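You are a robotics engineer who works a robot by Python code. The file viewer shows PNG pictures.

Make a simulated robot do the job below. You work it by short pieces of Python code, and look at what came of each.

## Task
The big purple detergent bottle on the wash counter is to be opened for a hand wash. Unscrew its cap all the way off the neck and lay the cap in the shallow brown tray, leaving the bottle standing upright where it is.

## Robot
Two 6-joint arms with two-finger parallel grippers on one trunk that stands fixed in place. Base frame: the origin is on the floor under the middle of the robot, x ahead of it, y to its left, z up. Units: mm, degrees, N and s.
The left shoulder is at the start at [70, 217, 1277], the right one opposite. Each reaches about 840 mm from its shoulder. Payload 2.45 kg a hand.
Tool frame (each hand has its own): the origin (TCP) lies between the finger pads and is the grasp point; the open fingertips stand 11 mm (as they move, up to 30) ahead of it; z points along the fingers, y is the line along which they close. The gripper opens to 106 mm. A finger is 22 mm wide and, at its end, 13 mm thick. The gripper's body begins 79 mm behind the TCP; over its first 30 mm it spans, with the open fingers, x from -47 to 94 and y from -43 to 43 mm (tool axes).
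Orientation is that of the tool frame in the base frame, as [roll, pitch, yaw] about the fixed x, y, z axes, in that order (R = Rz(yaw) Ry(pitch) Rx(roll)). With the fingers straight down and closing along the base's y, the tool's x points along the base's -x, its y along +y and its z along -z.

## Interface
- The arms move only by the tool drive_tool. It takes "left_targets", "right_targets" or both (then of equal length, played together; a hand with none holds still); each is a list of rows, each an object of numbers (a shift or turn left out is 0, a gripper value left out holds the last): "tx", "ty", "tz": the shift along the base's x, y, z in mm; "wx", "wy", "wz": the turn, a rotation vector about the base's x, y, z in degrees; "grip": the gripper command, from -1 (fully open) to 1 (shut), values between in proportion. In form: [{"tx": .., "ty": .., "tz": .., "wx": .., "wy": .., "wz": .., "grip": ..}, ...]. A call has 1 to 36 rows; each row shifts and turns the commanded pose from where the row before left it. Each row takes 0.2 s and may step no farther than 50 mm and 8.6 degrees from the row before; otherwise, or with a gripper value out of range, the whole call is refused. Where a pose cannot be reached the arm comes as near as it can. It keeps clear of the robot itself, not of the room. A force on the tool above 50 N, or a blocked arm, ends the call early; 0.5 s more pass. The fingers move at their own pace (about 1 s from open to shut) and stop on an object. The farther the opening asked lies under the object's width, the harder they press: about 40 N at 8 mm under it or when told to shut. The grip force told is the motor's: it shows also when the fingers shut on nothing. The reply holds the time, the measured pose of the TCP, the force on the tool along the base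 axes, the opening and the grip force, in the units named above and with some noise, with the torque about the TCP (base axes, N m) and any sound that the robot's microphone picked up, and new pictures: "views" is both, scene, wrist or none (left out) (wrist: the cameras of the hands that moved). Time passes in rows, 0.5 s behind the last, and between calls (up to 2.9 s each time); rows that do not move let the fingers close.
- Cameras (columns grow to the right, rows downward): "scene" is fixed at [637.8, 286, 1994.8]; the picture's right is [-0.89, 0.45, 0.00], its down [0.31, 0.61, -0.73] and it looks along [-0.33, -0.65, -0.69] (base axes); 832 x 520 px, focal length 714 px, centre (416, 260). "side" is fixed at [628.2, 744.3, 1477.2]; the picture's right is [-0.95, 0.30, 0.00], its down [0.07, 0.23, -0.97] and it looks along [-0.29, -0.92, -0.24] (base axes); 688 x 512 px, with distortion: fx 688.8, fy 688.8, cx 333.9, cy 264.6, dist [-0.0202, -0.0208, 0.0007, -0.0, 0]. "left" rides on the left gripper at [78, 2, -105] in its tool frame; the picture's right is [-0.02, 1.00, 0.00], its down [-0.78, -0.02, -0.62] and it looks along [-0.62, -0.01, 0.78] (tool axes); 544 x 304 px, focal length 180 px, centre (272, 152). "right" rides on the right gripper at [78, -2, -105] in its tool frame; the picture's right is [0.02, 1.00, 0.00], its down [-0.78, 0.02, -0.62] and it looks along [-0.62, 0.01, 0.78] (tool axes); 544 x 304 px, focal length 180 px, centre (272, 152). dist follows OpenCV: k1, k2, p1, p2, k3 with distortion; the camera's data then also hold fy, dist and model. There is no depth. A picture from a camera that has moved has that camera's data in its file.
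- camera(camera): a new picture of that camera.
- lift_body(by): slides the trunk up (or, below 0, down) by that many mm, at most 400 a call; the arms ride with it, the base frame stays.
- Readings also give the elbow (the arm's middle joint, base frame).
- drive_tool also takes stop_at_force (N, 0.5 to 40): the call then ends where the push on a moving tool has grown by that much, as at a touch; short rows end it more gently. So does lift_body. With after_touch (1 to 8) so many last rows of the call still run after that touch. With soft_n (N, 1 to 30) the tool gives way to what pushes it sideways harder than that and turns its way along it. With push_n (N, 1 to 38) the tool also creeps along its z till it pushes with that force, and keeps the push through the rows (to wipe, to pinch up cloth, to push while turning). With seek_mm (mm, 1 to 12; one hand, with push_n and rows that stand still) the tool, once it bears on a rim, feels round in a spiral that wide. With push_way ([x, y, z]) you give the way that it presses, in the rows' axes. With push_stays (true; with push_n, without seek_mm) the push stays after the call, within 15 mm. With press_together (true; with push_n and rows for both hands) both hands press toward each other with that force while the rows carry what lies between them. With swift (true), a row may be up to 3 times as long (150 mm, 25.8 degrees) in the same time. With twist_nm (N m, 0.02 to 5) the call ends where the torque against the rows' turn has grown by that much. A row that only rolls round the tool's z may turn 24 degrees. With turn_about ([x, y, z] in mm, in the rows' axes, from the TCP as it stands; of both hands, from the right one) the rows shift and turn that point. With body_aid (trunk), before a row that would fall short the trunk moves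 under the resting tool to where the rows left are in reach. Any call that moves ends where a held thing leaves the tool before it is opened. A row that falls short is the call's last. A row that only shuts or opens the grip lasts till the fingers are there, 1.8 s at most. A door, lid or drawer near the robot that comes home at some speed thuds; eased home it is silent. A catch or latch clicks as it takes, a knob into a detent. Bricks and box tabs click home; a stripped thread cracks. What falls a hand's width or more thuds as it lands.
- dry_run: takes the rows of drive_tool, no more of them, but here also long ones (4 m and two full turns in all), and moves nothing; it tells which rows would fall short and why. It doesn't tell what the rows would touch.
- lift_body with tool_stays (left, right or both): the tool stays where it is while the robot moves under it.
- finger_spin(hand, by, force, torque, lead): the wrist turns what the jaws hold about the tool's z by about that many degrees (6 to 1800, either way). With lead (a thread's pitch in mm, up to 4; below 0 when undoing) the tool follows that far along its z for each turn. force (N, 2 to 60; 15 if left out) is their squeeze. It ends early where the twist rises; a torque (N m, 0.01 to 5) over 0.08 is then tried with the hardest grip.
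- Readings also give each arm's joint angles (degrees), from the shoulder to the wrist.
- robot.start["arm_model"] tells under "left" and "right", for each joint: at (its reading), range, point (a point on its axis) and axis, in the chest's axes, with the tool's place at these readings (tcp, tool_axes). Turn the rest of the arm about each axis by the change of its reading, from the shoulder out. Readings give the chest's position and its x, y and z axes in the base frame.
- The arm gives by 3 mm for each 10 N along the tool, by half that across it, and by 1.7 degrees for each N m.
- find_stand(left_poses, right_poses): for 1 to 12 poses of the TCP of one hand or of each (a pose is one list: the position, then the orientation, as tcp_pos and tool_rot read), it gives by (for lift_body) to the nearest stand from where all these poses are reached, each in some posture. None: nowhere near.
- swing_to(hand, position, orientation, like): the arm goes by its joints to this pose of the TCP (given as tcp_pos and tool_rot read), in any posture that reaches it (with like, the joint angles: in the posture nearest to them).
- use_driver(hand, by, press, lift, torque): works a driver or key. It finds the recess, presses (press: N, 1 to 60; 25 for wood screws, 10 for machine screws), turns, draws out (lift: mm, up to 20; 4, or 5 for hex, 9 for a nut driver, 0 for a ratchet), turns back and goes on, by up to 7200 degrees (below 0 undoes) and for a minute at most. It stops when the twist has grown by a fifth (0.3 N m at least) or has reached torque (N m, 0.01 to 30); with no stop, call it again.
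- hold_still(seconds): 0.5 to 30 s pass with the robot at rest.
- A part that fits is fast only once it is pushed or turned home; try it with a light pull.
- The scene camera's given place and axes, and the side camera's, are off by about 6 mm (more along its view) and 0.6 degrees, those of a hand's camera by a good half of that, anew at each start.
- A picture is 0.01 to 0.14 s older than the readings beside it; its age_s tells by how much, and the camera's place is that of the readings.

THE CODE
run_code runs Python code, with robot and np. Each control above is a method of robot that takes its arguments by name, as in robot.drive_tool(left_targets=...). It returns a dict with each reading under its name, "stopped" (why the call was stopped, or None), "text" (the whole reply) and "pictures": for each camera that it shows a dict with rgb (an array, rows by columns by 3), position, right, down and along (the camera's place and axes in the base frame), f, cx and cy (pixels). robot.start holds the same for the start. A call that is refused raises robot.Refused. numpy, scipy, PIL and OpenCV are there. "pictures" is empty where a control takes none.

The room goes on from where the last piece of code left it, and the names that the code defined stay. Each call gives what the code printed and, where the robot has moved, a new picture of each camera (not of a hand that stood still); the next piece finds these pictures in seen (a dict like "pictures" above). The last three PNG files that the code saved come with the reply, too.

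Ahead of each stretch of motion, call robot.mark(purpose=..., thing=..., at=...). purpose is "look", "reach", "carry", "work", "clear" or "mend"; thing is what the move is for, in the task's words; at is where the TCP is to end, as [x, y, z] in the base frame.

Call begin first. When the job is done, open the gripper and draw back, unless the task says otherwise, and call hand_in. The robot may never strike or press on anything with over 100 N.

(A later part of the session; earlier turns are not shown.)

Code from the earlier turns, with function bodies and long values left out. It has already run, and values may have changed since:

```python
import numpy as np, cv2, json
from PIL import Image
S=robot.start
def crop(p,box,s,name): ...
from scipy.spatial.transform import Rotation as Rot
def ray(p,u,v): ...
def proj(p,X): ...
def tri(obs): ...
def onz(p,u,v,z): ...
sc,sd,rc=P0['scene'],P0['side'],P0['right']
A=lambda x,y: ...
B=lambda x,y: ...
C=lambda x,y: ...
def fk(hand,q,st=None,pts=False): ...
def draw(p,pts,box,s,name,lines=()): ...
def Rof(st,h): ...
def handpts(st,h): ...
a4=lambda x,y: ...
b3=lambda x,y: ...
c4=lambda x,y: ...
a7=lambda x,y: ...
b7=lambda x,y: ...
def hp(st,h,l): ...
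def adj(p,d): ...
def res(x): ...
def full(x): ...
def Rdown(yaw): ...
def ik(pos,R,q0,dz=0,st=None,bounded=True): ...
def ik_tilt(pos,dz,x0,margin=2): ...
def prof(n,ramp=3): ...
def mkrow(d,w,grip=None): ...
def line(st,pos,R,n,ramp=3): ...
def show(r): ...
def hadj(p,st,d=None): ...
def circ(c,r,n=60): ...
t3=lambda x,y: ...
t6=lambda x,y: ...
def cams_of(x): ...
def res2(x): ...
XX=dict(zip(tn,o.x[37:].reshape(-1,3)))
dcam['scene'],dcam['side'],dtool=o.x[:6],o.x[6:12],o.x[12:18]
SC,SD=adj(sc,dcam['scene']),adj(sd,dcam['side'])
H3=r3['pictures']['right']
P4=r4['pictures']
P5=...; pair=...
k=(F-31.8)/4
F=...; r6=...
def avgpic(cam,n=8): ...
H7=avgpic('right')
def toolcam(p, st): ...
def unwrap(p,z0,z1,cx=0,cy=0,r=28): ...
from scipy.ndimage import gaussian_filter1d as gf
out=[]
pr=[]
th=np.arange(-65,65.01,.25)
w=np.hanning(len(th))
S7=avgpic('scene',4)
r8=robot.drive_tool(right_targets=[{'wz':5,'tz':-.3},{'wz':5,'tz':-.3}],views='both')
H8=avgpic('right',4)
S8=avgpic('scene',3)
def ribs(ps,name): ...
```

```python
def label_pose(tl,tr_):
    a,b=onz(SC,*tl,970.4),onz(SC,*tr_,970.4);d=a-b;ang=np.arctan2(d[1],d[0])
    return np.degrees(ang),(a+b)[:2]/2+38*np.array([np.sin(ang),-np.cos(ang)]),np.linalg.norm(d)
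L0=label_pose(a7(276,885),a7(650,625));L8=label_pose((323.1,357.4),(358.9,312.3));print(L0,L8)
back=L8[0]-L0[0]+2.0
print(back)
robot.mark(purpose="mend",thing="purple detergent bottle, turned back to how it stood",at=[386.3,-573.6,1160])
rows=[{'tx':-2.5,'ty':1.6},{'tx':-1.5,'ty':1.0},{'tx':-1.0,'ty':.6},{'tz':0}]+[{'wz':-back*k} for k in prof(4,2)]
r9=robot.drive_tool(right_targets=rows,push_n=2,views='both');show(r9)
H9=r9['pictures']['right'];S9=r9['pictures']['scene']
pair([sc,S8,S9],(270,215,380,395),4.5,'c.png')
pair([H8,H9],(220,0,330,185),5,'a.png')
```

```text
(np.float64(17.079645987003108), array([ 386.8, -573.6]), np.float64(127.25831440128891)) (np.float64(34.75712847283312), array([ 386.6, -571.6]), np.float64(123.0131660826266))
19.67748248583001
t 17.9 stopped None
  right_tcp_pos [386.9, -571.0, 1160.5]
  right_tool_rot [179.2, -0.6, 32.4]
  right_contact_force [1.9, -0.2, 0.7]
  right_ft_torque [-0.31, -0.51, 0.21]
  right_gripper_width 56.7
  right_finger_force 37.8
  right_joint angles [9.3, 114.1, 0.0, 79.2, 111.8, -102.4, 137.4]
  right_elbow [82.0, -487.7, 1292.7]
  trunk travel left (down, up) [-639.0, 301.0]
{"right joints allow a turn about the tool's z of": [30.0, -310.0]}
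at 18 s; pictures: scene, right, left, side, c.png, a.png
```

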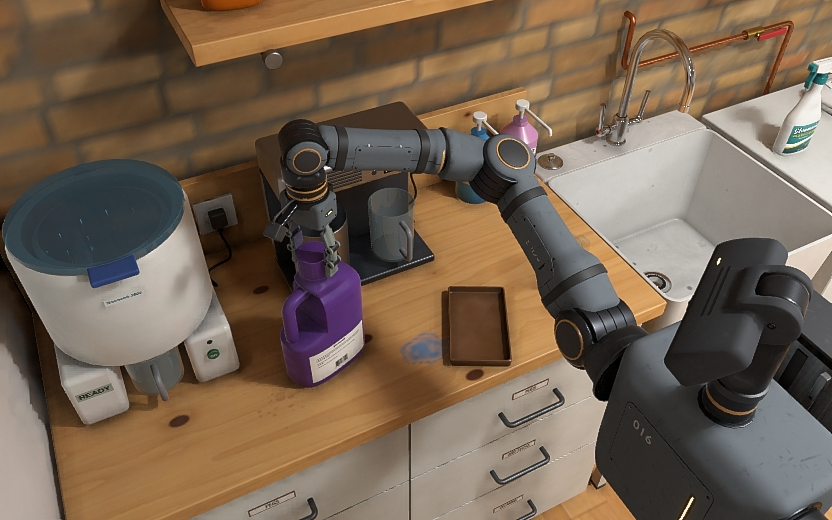

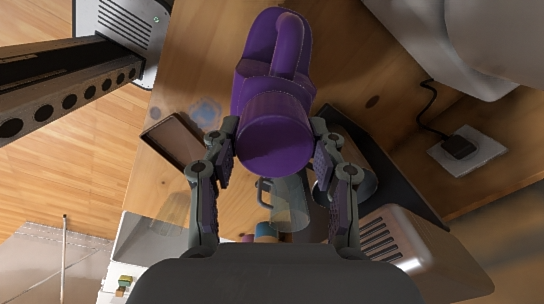

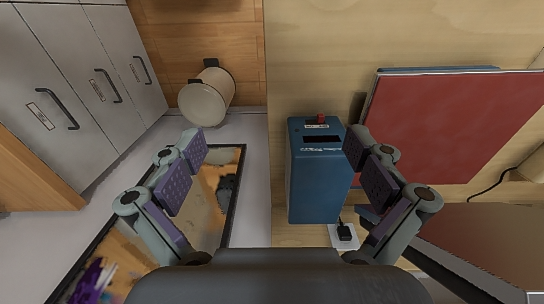

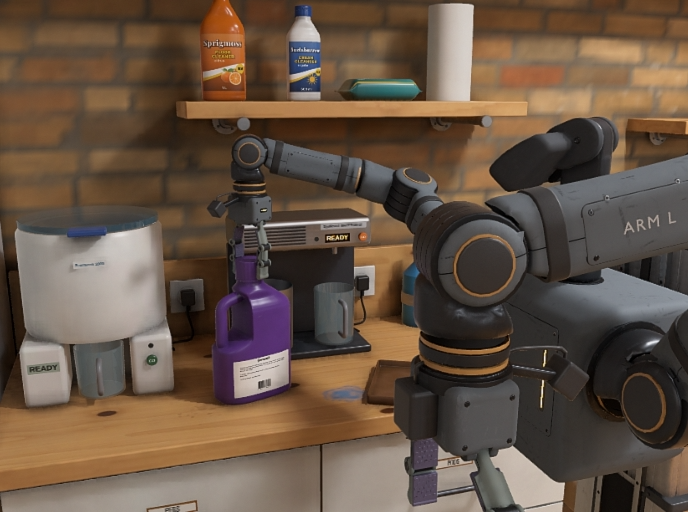

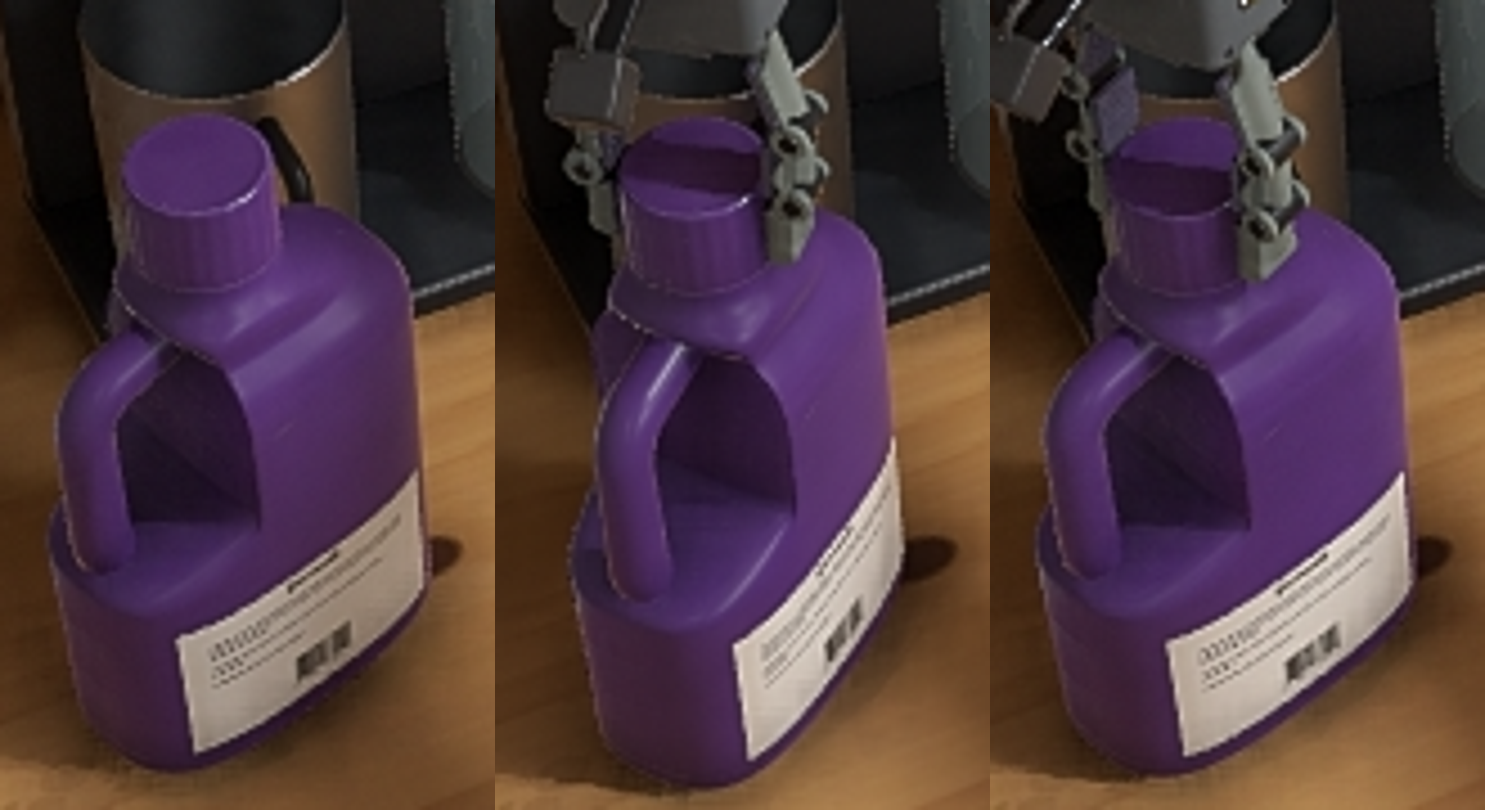

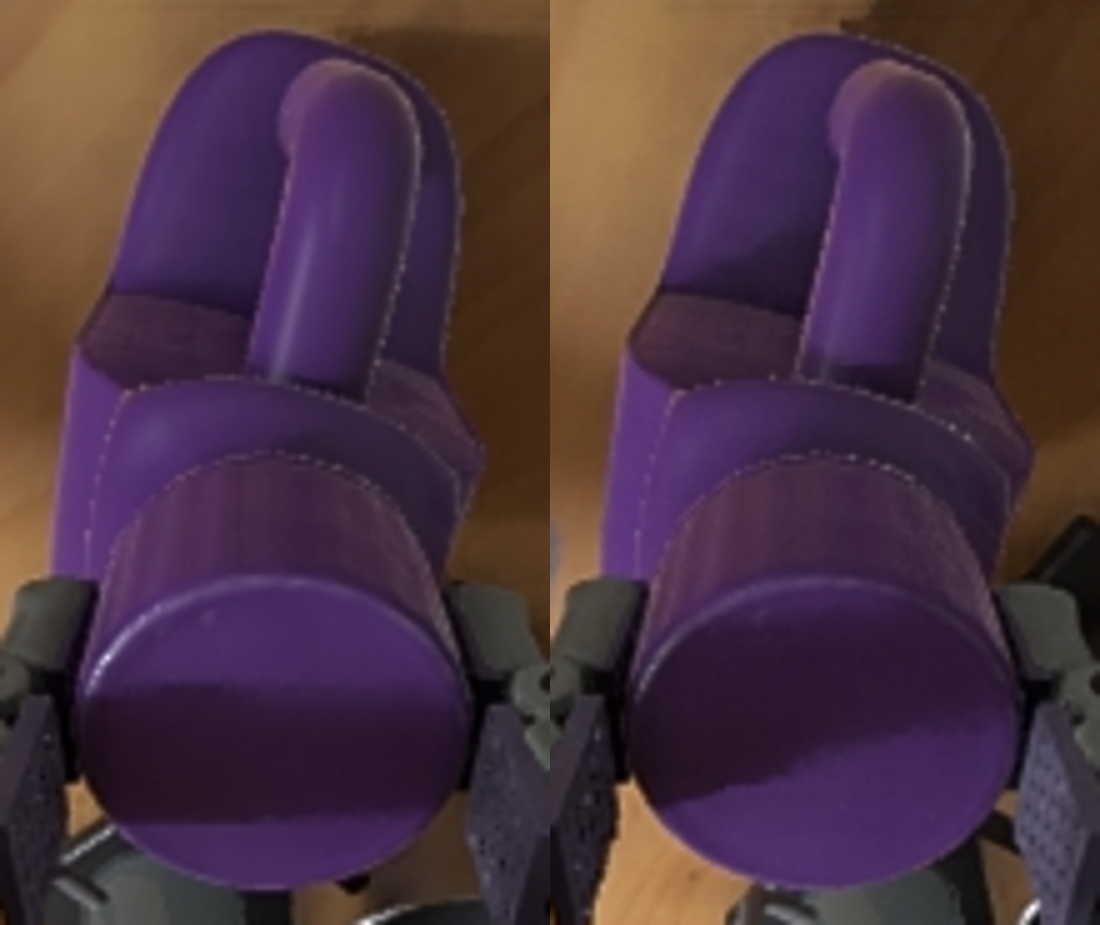

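```python
robot.mark(purpose="work",thing="cap of the purple detergent bottle",at=[386.5,-571.5,1160])
rows=[{'tx':2,'ty':-1.5},{'tx':1.5,'ty':-1.1},{'tx':.8,'ty':-.6},{'tz':0}]+[{'wz':w} for w in(4,6,8,8.5,8.5,8.5,8.5,8.5,8.5,6)]
r10=robot.drive_tool(right_targets=rows,push_n=38,views='both');show(r10)
H10=r10['pictures']['right'];S10=r10['pictures']['scene']
pair([sc,S9,S10],(270,215,380,395),4.5,'c.png')
pair([H9,H10],(210,0,350,185),5,'a.png')
ribs([H9,H10],'b.png')
```

```text
t 21.2 stopped None
  right_tcp_pos [388.8, -574.0, 1160.1]
  right_tool_rot [178.9, -0.3, 106.6]
  right_contact_force [4.3, -4.3, 37.5]
  right_ft_torque [0.48, -0.3, -0.1]
  right_gripper_width 56.7
  right_finger_force 38.2
  right_joint angles [6.3, 115.5, 0.0, 76.6, 114.4, -101.2, 61.3]
  right_elbow [83.2, -486.5, 1298.8]
  trunk travel left (down, up) [-639.0, 301.0]
{"right joints allow a turn about the tool's z of": [110.0, -230.0]}
at 21 s; pictures: scene, right, left, side, c.png, a.png, b.png
```

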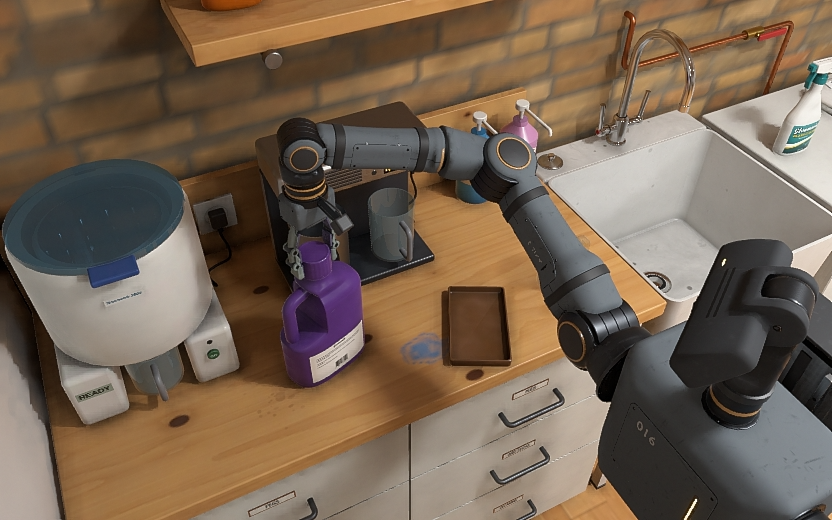

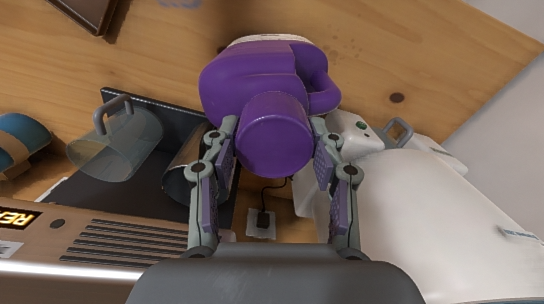

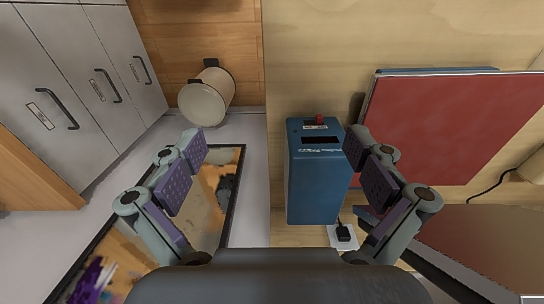

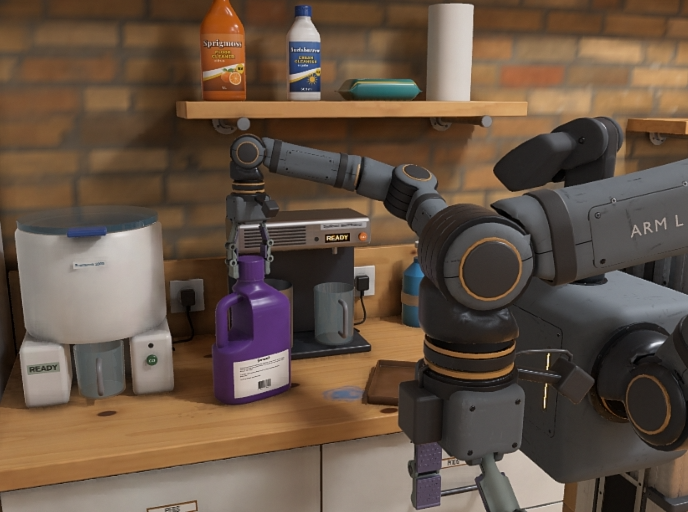

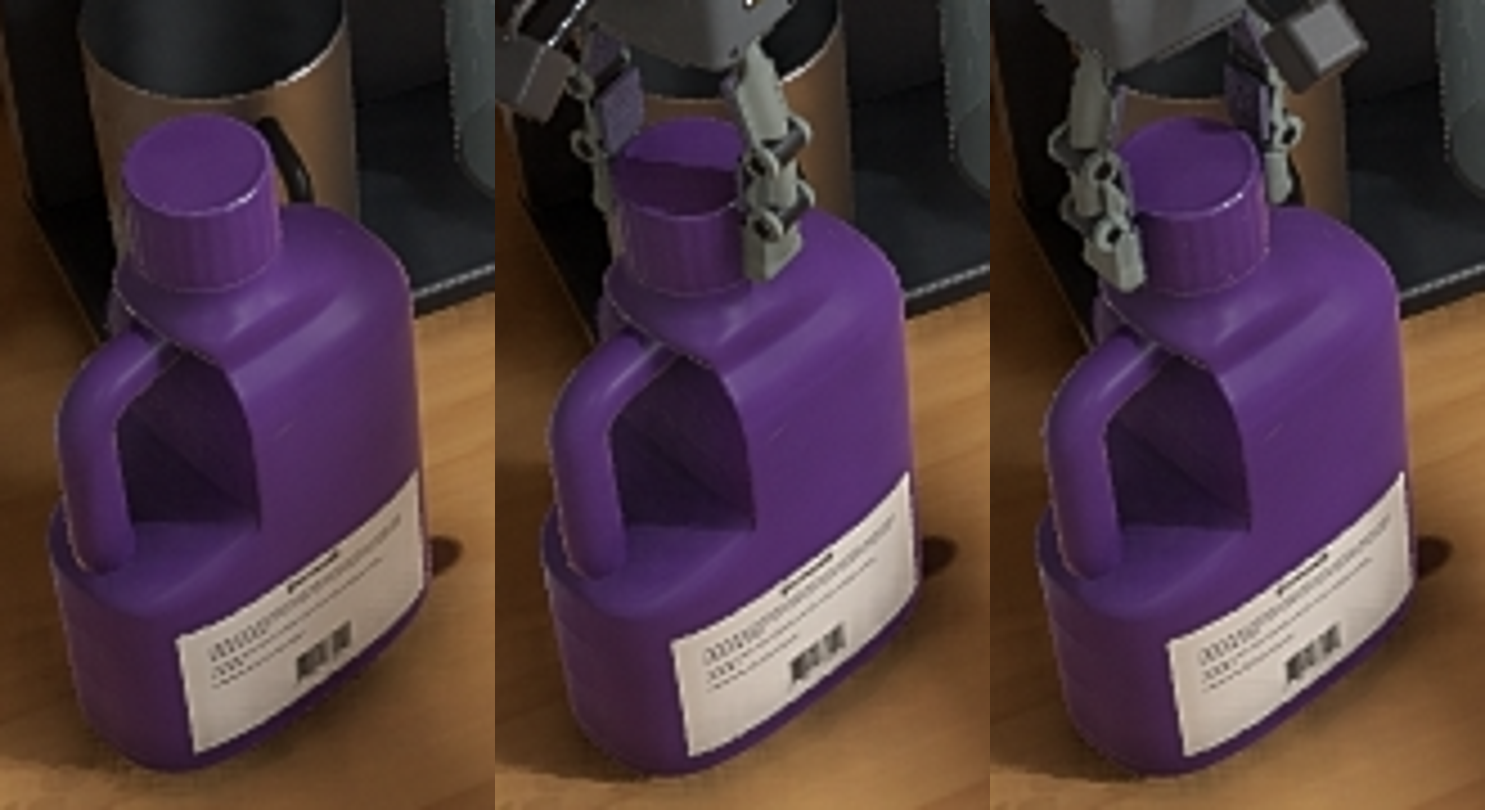

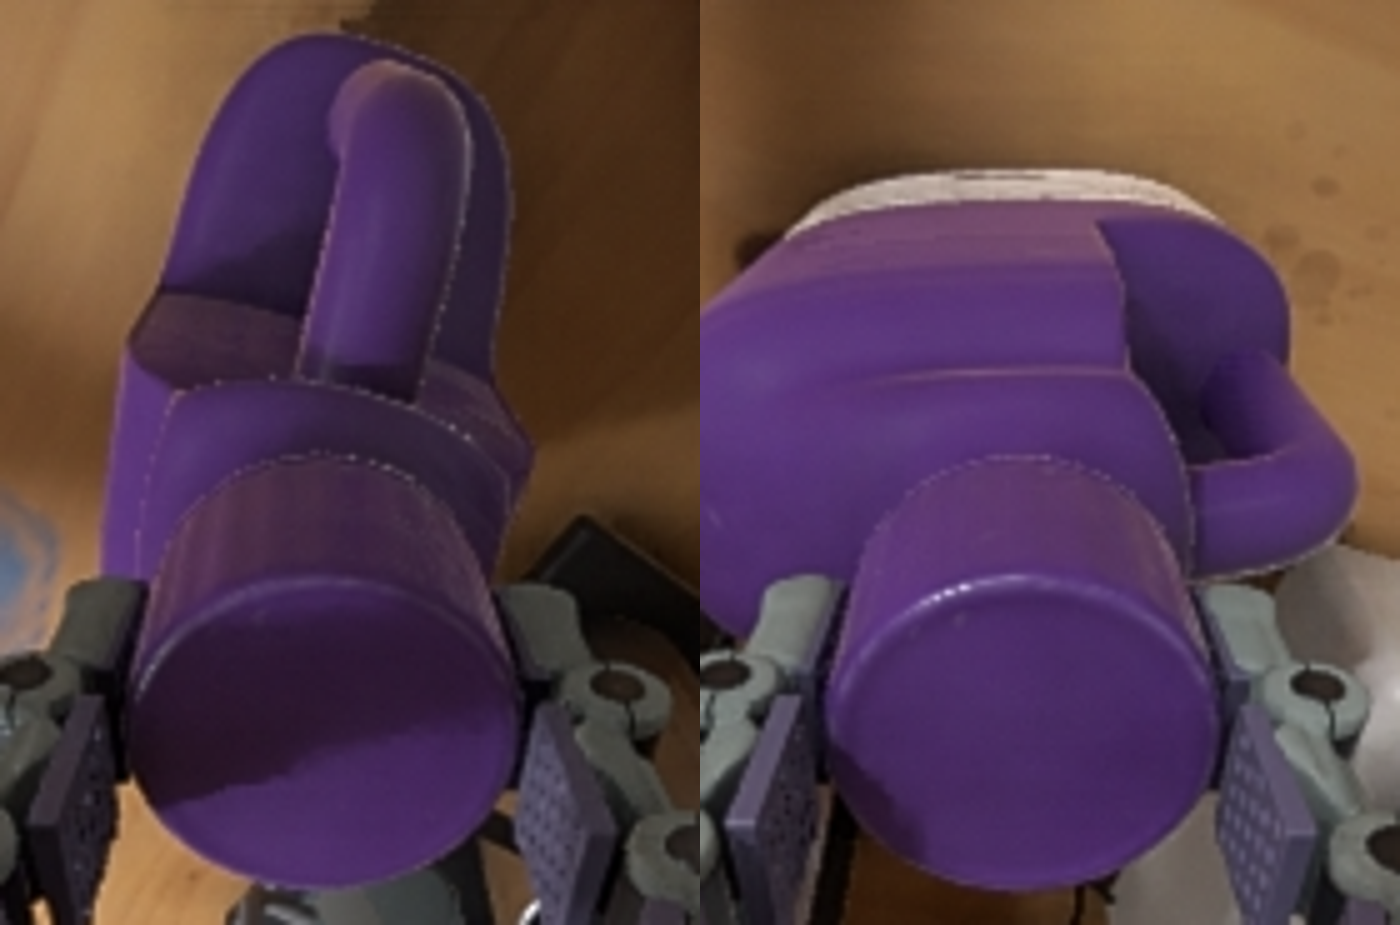

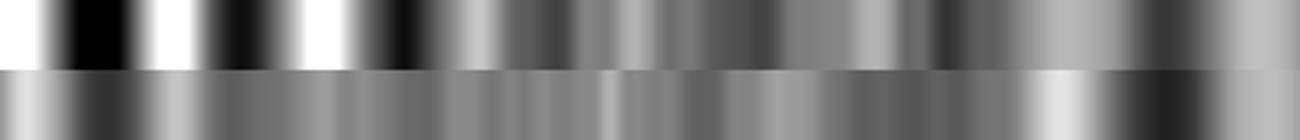

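```python
robot.mark(purpose="work",thing="cap of the purple detergent bottle",at=[387.5,-572,1162])
rows=[{'tx':-2,'ty':1.5,'wz':5},{'tx':-1.6,'ty':1.2,'wz':8}]+[{'wz':w} for w in(15,20,20,20,20,20,20,20,20,20,12)]
try:
    r11=robot.drive_tool(right_targets=rows,push_n=6,views='both')
except robot.Refused as e:
    print('refused',e)
    rows=rows[:2]+[{'wz':8.5}]*24+[{'wz':4}]
    r11=robot.drive_tool(right_targets=rows,push_n=6,views='both')
show(r11)
H11=r11['pictures']['right'];S11=r11['pictures']['scene']
pair([sc,S10,S11],(270,215,380,395),4.5,'c.png')
D11=robot.camera(camera='side')['pictures']['side']
pair([sd,D11],(215,225,290,310),8,'b.png')
```

```text
t 24.5 stopped None
  right_tcp_pos [386.9, -569.9, 1163.0]
  right_tool_rot [179.8, 0.0, -33.1]
  right_contact_force [3.4, 2.9, 5.6]
  right_ft_torque [-0.06, 0.03, -0.06]
  right_gripper_width 56.7
  right_finger_force 37.8
  right_joint angles [7.2, 116.0, 0.0, 77.9, 113.9, -102.3, -158.1]
  right_elbow [85.3, -487.7, 1300.8]
  trunk travel left (down, up) [-639.0, 301.0]
{"right joints allow a turn about the tool's z of": [330.0, -10.0]}
at 24 s; pictures: scene, right, side, c.png, b.png
```

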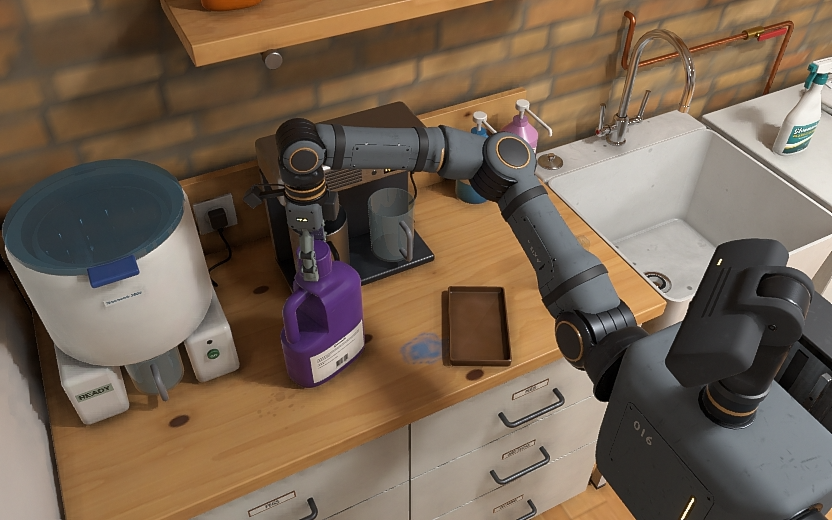

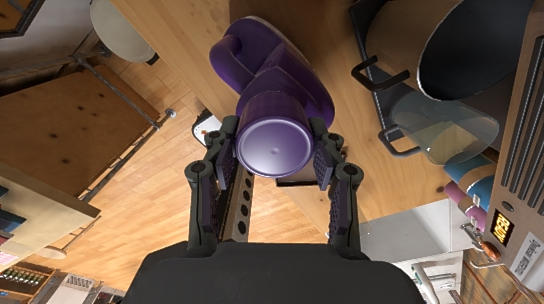

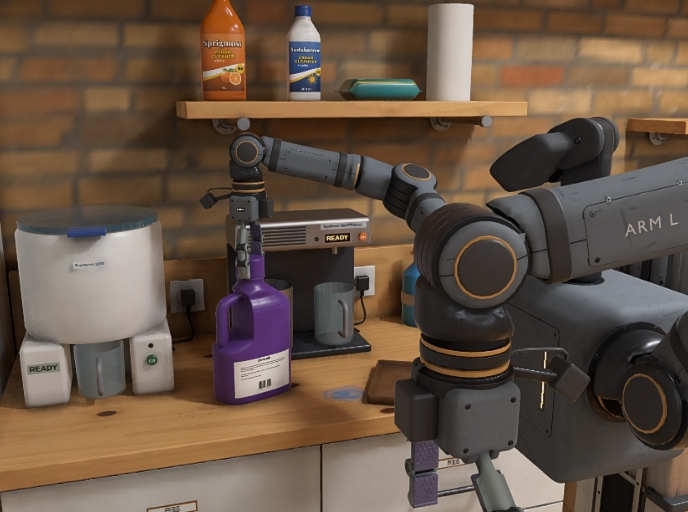

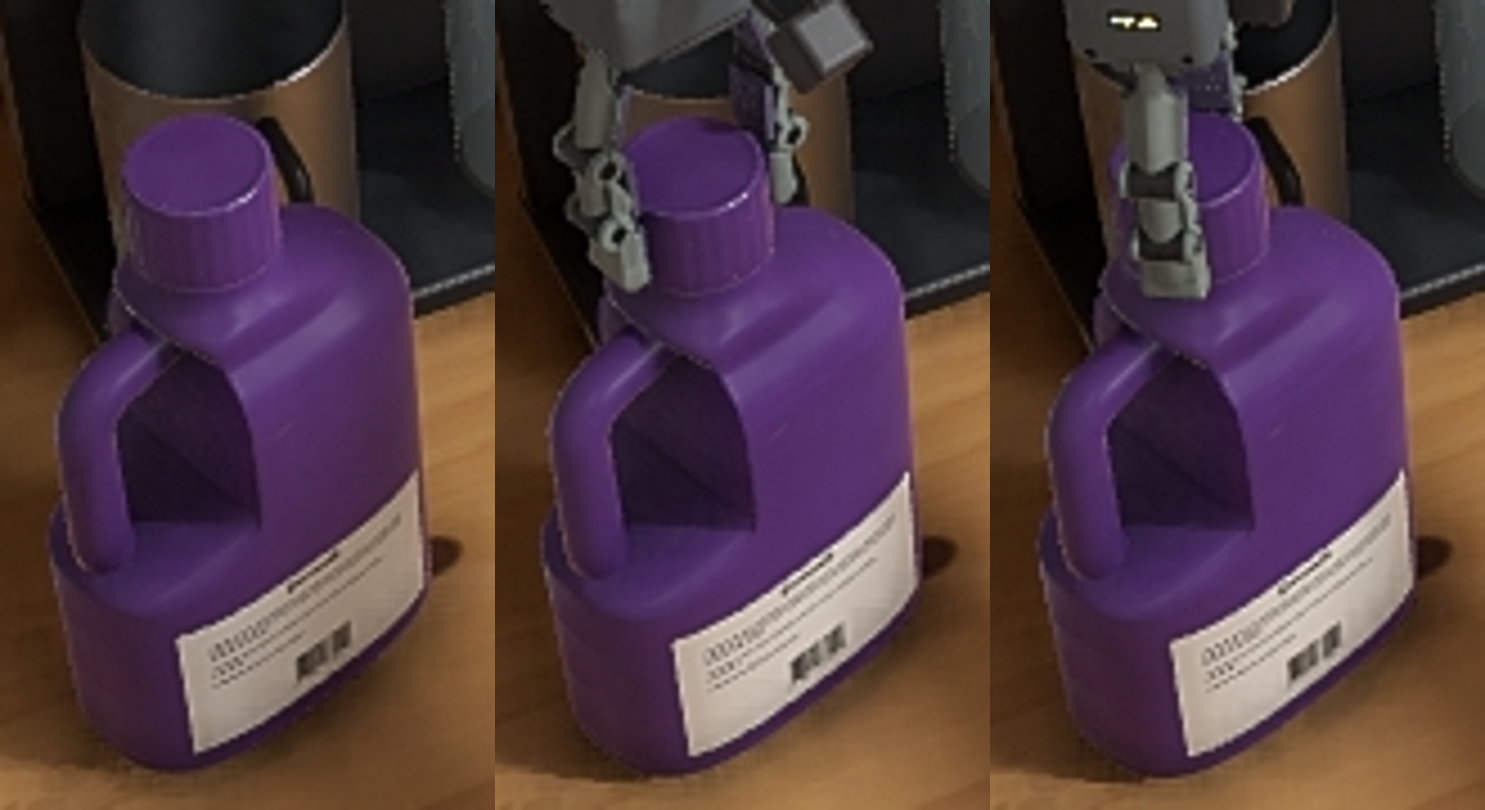

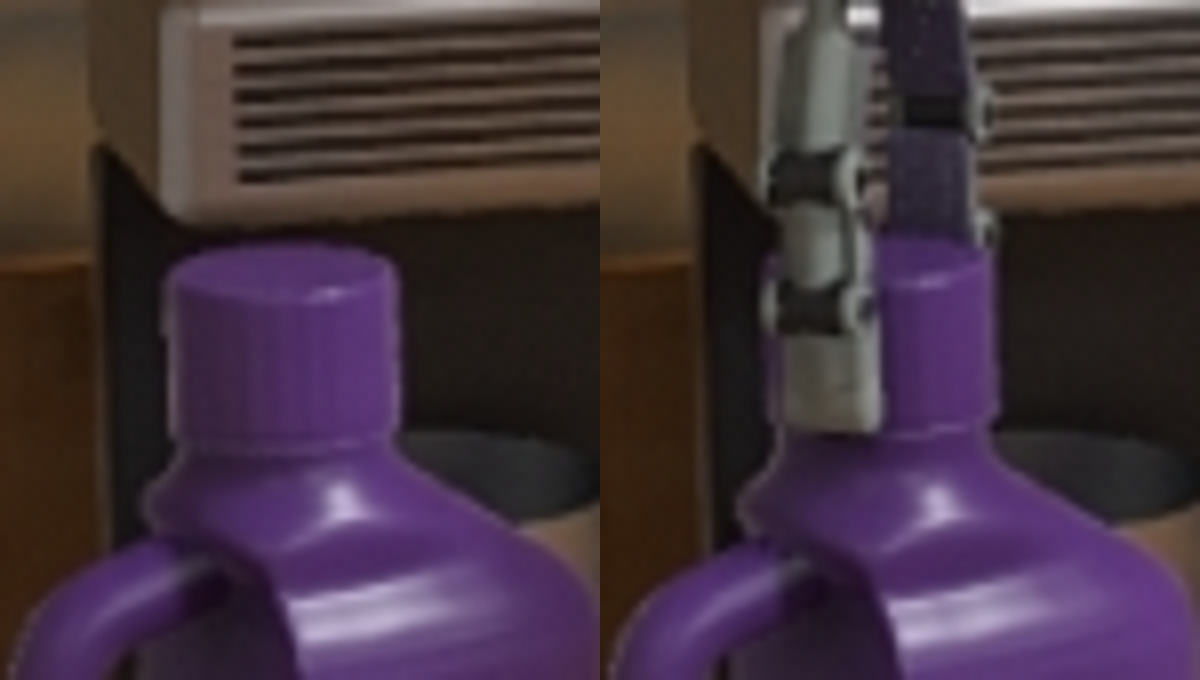

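```python
robot.mark(purpose="work",thing="cap of the purple detergent bottle",at=[387,-570,1167])
r12=robot.drive_tool(right_targets=[{'tz':3,'ty':.5},{'tz':3,'ty':.3},{'tz':0},{'tz':0}],views='both');show(r12)
D12=robot.camera(camera='side')['pictures']['side']
pair([D11,D12],(215,225,290,310),8,'b.png')
```

```text
t 25.3 stopped None
  right_tcp_pos [387.4, -572.9, 1166.4]
  right_tool_rot [179.8, 0.1, -32.9]
  right_contact_force [0.5, 2.1, -1.2]
  right_mean force [0.6, 2.73, -0.39]
  right_ft_torque [-0.02, 0.01, -0.02]
  right_gripper_width 56.7
  right_finger_force 38.1
  right_joint angles [6.7, 116.9, 0.0, 77.4, 114.8, -102.2, -158.6]
  right_elbow [86.1, -481.4, 1305.7]
  trunk travel left (down, up) [-639.0, 301.0]
{"right joints allow a turn about the tool's z of": [330.0, -10.0]}
at 25 s; pictures: scene, right, side, b.png
```

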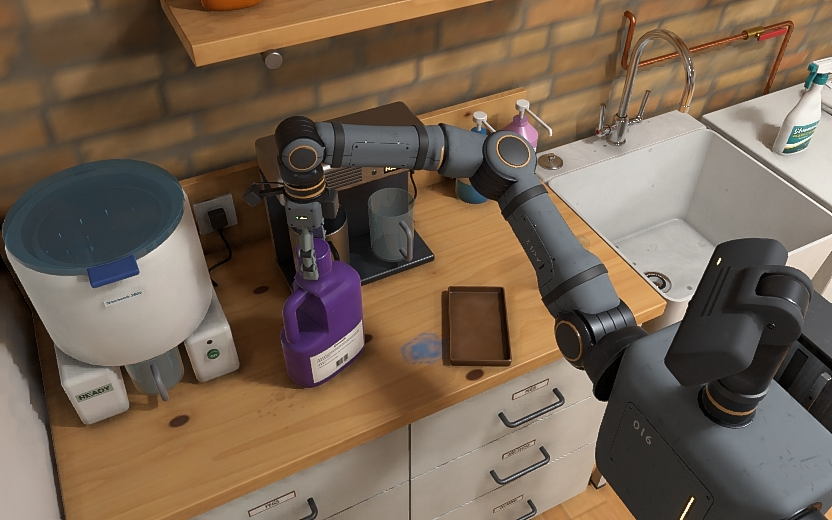

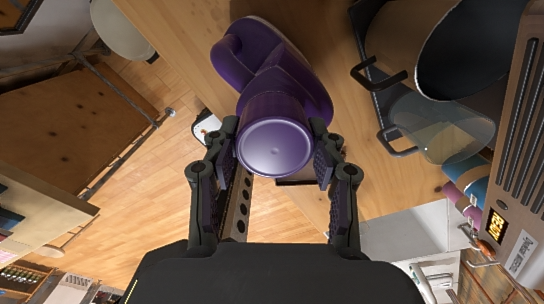

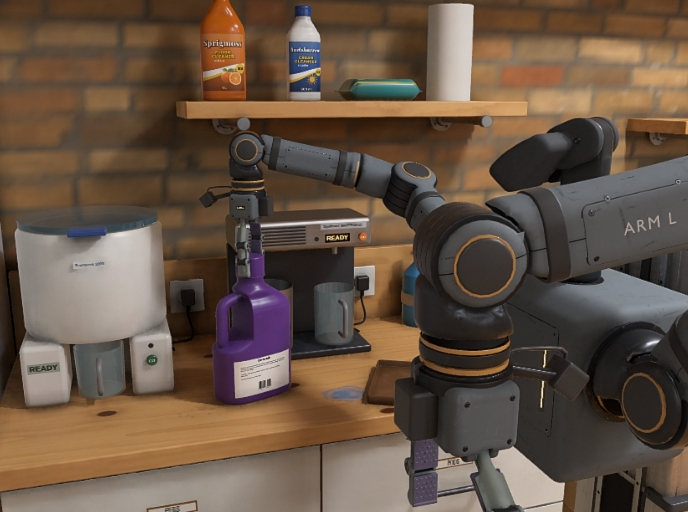

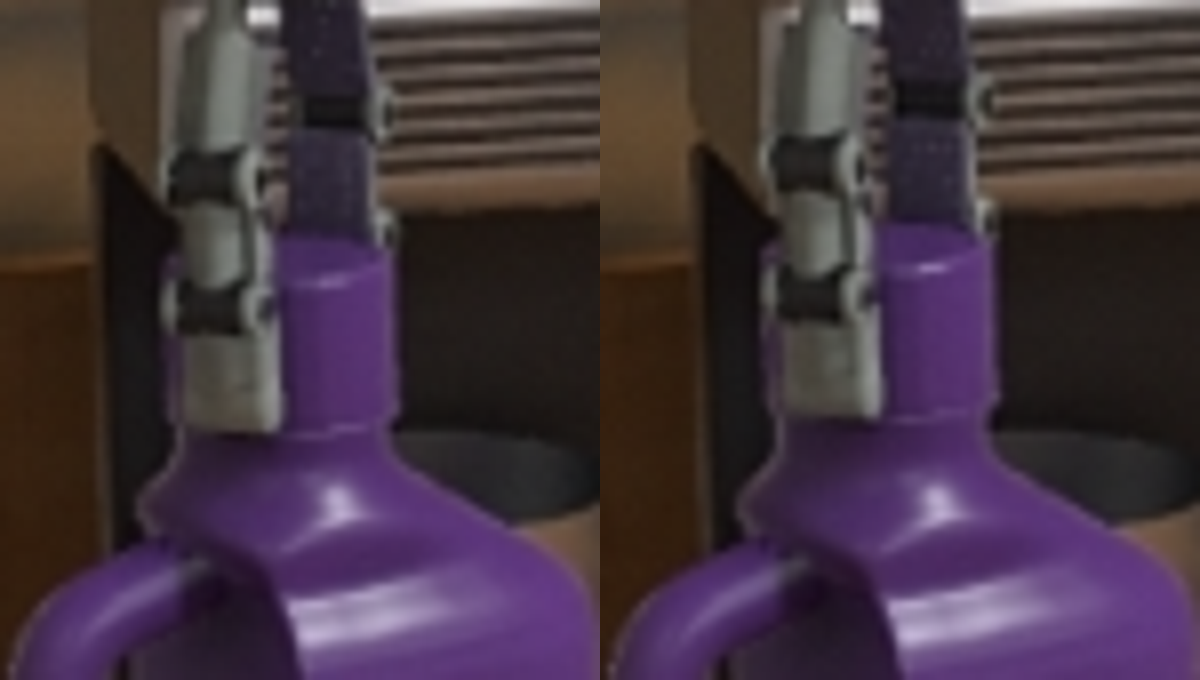

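```python
Tc=np.mean([XX[k] for k in('tFL','tFR','tBL','tBR')],0)
uf=XX['tFL']+XX['tFR']-XX['tBL']-XX['tBR'];uf[2]=0;uf/=np.linalg.norm(uf);vf=np.array([uf[1],-uf[0],0])
print(Tc,uf.round(3).tolist())
print(fk('right',r12['right_joint angles'],r12)[0],r12['right_tcp_pos'])
def Rlean(yaw,lean): return Rot.from_euler('xyz',[180,lean,yaw],degrees=True).as_matrix()
goal=Tc+32*uf+8*vf;print('goal',goal)
for yaw in(5,15,25):
  for lean in(14,16,18,20):
    R=Rlean(yaw,lean);low=R@[28,0,36];h=np.array([np.cos(np.radians(yaw)),np.sin(np.radians(yaw)),0])
    tcp=np.r_[goal[:2],879]+28*h-low
    print(yaw,lean,tcp,ik(tcp,R,[-64,72,0,103,54,-45,-130],190,bounded=False)[0],ik(tcp+[22,6,22],R,[-64,72,0,103,54,-45,-130],190,bounded=False)[0])
for pos,lean in(([430,-435,1210],0),([405,-435,1210],6),([425,-450,1200],0)):
    q=np.array(r12['right_joint angles'])
    for dz in(-110,-30,50,110,150,190):
        q,e=ik(np.array(pos),Rlean(-30,lean),q,dz,bounded=False);print(pos,lean,dz,q,round(e,1))
```

```text
[  84.5 -507.9  891.7] [0.465, 0.886, 0.0]
[ 385.  -571.  1166.8] [387.4, -572.9, 1166.4]
goal [ 106.5 -483.3  891.7]
5 14 [ 116.  -482.4  920.7] [ -73.6   90.     0.   101.7   68.8  -33.  -160.8] [ -68.1   90.     0.   103.3   70.9  -40.4 -161.7]
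5 16 [ 117.4 -482.3  921.3] [ -66.4   81.9    0.   101.3   67.2  -42.8 -166.6] [ -67.1   90.     0.   103.3   72.4  -42.6 -162.9]
5 18 [ 118.9 -482.2  921.9] [ -60.8   76.1    0.   100.5   65.4  -50.8 -170.2] [ -66.2   90.     0.   103.2   73.7  -44.6 -163.9]
5 20 [ 120.4 -482.   922.4] [ -56.4   71.8    0.    99.7   63.6  -57.3 -172.7] [ -67.1   92.4    0.   103.1   76.2  -44.4 -164. ]
15 14 [ 115.7 -480.8  920.7] [ -74.    90.     0.   103.6   61.7  -34.1 -163.7] [ -68.5   90.     0.   105.4   64.6  -41.4 -165.3]
15 16 [ 117.1 -480.4  921.3] [ -65.7   80.     0.   103.3   60.3  -45.2 -171.5] [ -67.6   90.     0.   105.5   65.7  -43.6 -166.1]
15 18 [ 118.5 -480.   921.9] [ -60.7   74.7    0.   102.7   58.7  -52.7 -175. ] [ -66.7   90.     0.   105.7   66.7  -45.7 -166.9]
15 20 [ 120.  -479.6  922.4] [ -56.5   70.4    0.   102.1   56.9  -59.  -177.6] [ -61.    83.     0.   105.5   64.4  -53.9 -170.9]
25 14 [ 115.1 -479.2  920.7] [ -74.6   90.     0.   105.4   54.8  -35.1 -166.7] [ -69.2   90.     0.   107.4   58.2  -42.2 -169. ]
25 16 [ 116.4 -478.6  921.3] [ -65.7   78.7    0.   105.2   53.8  -46.8 -176.4] [ -68.3   90.     0.   107.7   59.1  -44.5 -169.5]
25 18 [ 117.8 -478.   921.9] [ -61.1   73.5    0.   104.9   52.3  -53.9 -180.1] [ -67.5   90.     0.   108.    59.9  -46.6 -170. ]
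25 20 [ 119.2 -477.3  922.4] [ -57.2   69.2    0.   104.5   50.5  -60.1 -182.7] [ -60.6   80.9    0.   107.9   57.1  -56.3 -175.8]
[430, -435, 1210] 0 -110 [  -2.3  141.5    0.    85.8  141.5  -91.  -152.6] 0.0
[430, -435, 1210] 0 -30 [  -2.   131.4    0.    96.4  131.   -83.8 -145.2] 0.0
[430, -435, 1210] 0 50 [  -4.7  120.5    0.   103.   119.   -78.9 -138.6] 0.0
[430, -435, 1210] 0 110 [  -9.5  114.3    0.   105.5  111.1  -74.5 -135.3] 0.0
[430, -435, 1210] 0 150 [ -14.8  112.9    0.   106.   108.1  -69.5 -134.3] 0.0
[430, -435, 1210] 0 190 [ -22.2  114.3    0.   105.5  107.5  -62.3 -134. ] 0.0
[405, -435, 1210] 6 -110 [  -1.2  139.2    0.    85.6  141.9  -97.5 -152.6] 0.0
[405, -435, 1210] 6 -30 [  -0.3  128.2    0.    96.2  131.4  -90.8 -145.2] 0.0
[405, -435, 1210] 6 50 [  -2.   115.9    0.   102.7  118.9  -87.  -138.8] 0.0
[405, -435, 1210] 6 110 [  -5.9  108.     0.   105.2  110.2  -84.  -135.9] 0.0
[405, -435, 1210] 6 150 [ -11.   106.1    0.   105.6  107.   -79.4 -135.4] 0.0
[405, -435, 1210] 6 190 [ -18.9  108.2    0.   105.1  107.2  -71.3 -136. ] 0.0
[425, -450, 1200] 0 -110 [  -1.2  137.8    0.    86.4  137.8  -91.5 -152.4] 0.0
[425, -450, 1200] 0 -30 [  -0.5  126.5    0.    96.5  126.3  -85.7 -144.8] 0.0
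[425, -450, 1200] 0 50 [  -2.4  114.1    0.   102.6  113.1  -82.5 -138.4] 0.0
[425, -450, 1200] 0 110 [  -6.6  106.8    0.   104.8  104.7  -79.4 -135.6] 0.0
[425, -450, 1200] 0 150 [ -12.3  105.7    0.   105.   102.1  -74.1 -135. ] 0.0
[425, -450, 1200] 0 190 [ -20.8  108.7    0.   104.3  102.9  -65.3 -135.1] 0.0
at 25 s; pictures: none, as the robot has not moved
```

```python
robot.mark(purpose="carry",thing="cap to the shallow brown tray",at=[118,-481,921])
r13=robot.drive_tool(right_targets=[{'tz':5,'ty':.6}]+[{'tz':5}]*7,stop_at_force=6,views='both');show(r13)
D13=robot.camera(camera='side')['pictures']['side']
pair([D12,D13],(215,205,290,310),8,'b.png')
if r13['stopped'] is None and abs(r13['right_contact_force'][2])<3:
    Rst=Rot.from_rotvec([0,6,0],degrees=True).as_matrix()@Rdown(-25)
    rows=line(r13,[405,-435,1212],Rst,7)
    rows[0]['tz']+=6;rows[1]['tz']+=2;rows[4]['tz']-=3;rows[5]['tz']-=3;rows[6]['tz']-=2
    dr=robot.dry_run(right_targets=rows)['text'];print(dr)
```

```text
t 27.6 stopped None
  right_tcp_pos [385.8, -571.0, 1206.1]
  right_tool_rot [179.8, 0.1, -32.9]
  right_contact_force [0.1, -0.1, 0.2]
  right_ft_torque [-0.03, 0.0, -0.03]
  right_gripper_width 56.7
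  right_finger_force 37.5
  right_joint angles [2.7, 124.5, 0.0, 71.4, 122.2, -103.0, -162.8]
  right_elbow [91.5, -461.7, 1337.1]
  trunk travel left (down, up) [-639.0, 301.0]
{"right joints allow a turn about the tool's z of": [330.0, -10.0]}
every row is in reach
at 28 s; pictures: scene, right, side, b.png
```

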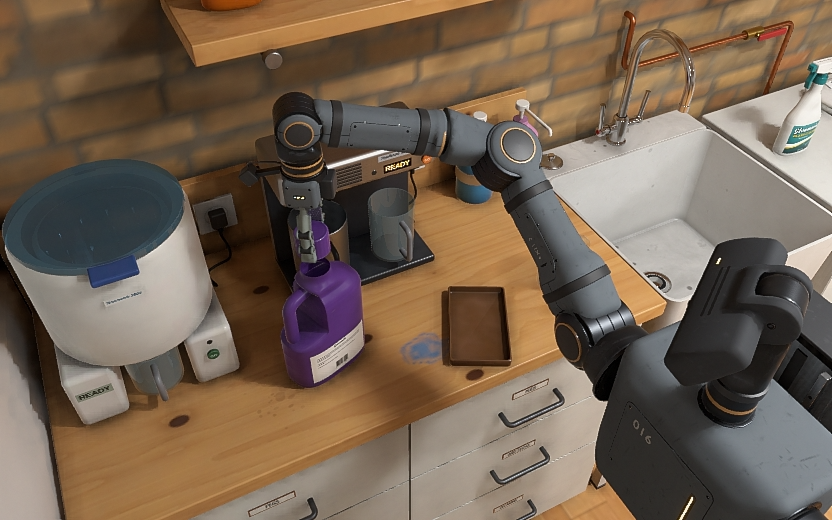

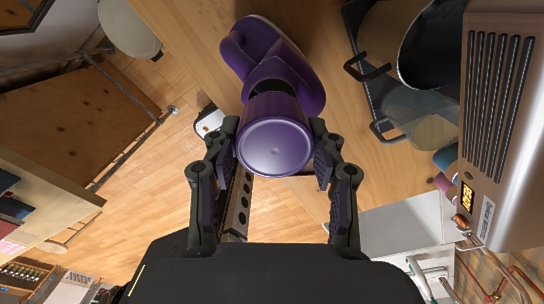

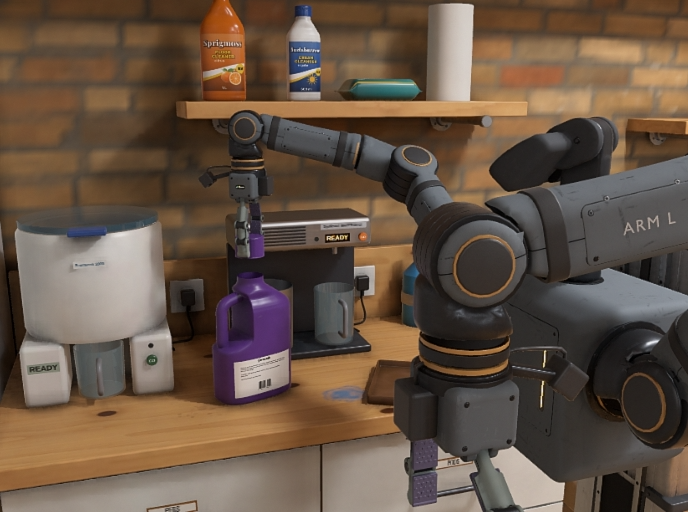

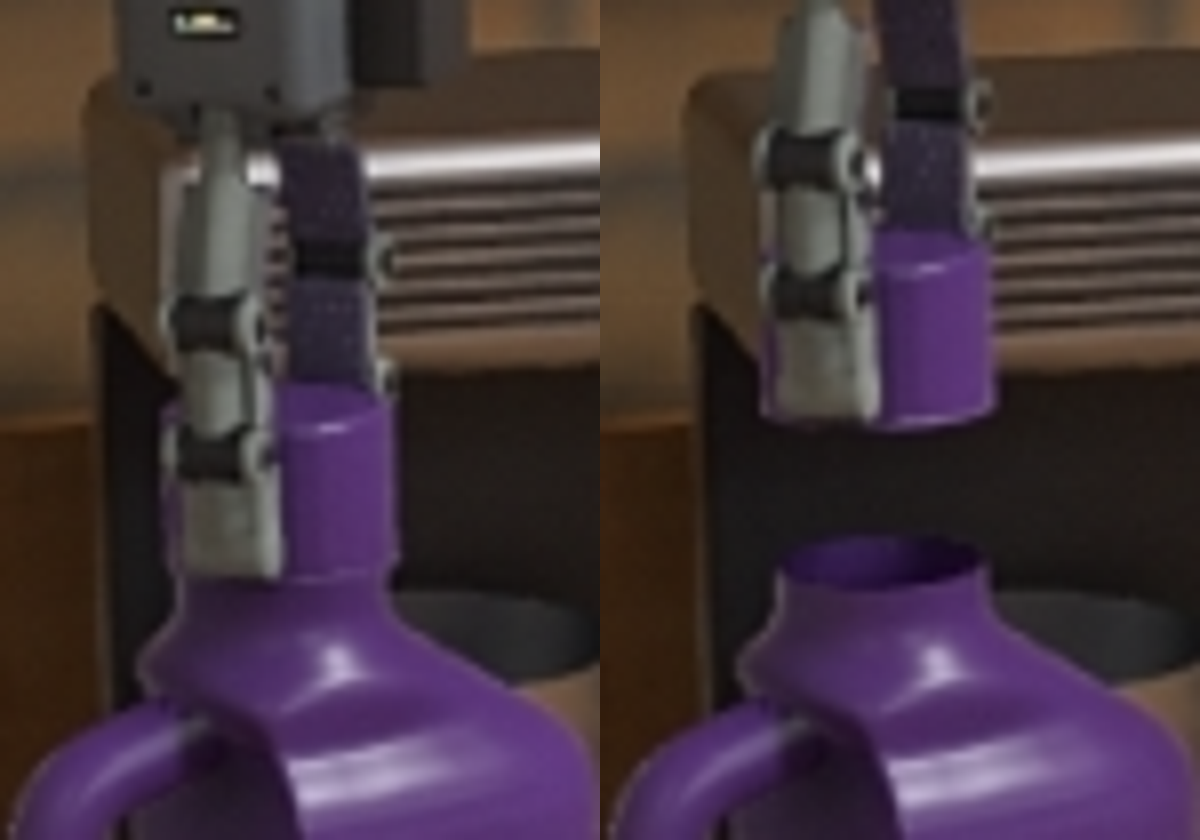

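```python
robot.mark(purpose="carry",thing="cap to the shallow brown tray",at=[118,-481,921])
rows=line(r13,[405,-435,1206],Rst,7)
for r_,z in zip(rows,(0,0,-2,-5,-8,-7,-4)):r_['tz']+=z
r14=robot.drive_tool(right_targets=rows);show(r14)
if r14['stopped'] is None:
    r15=robot.lift_body(by=300,tool_stays='right');show(r15);print(r15['text'][:300])
```

```text
t 30.1 stopped None
  right_tcp_pos [405.7, -436.6, 1179.7]
  right_tool_rot [177.5, 5.5, -25.4]
  right_contact_force [0.4, 0.5, 0.1]
  right_ft_torque [0.01, -0.02, -0.01]
  right_gripper_width 56.7
  right_finger_force 38.2
  right_joint angles [-0.8, 136.9, 0.0, 90.9, 137.2, -94.4, -154.1]
  right_elbow [102.4, -416.6, 1381.8]
  trunk travel left (down, up) [-639.0, 301.0]
{"right joints allow a turn about the tool's z of": [320.0, -10.0]}
t 35.1 stopped None
  right_tcp_pos [405.8, -435.2, 1180.8]
  right_tool_rot [177.5, 5.5, -25.4]
  right_contact_force [0.1, -0.3, 0.2]
  right_ft_torque [-0.01, 0.02, 0.03]
  right_gripper_width 56.7
  right_finger_force 38.0
  right_joint angles [-27.1, 114.7, 0.0, 105.4, 108.4, -63.1, -139.2]
  right_elbow [153.0, -488.1, 1563.8]
  trunk travel left (down, up) [-939.0, 1.0]
{}
clock: 35.1
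left_tcp_pos: [403.6, 335.5, 1455.3]
left_tool_rot: [180.0, -0.1, -180.0]
left_contact_force: [0.1, 0.1, 0.5]
left_ft_torque: [-0.02, -0.01, 0.01]
left_gripper_width: 105.8
left_finger_force: 0.1
left_joint angles: [4.4, 146.5, 0.0, 109.5, 145.8, -78.1, 10.8]
left_elbow: [83.0, 381.2, 17
at 35 s; pictures: scene, right, left, side
```

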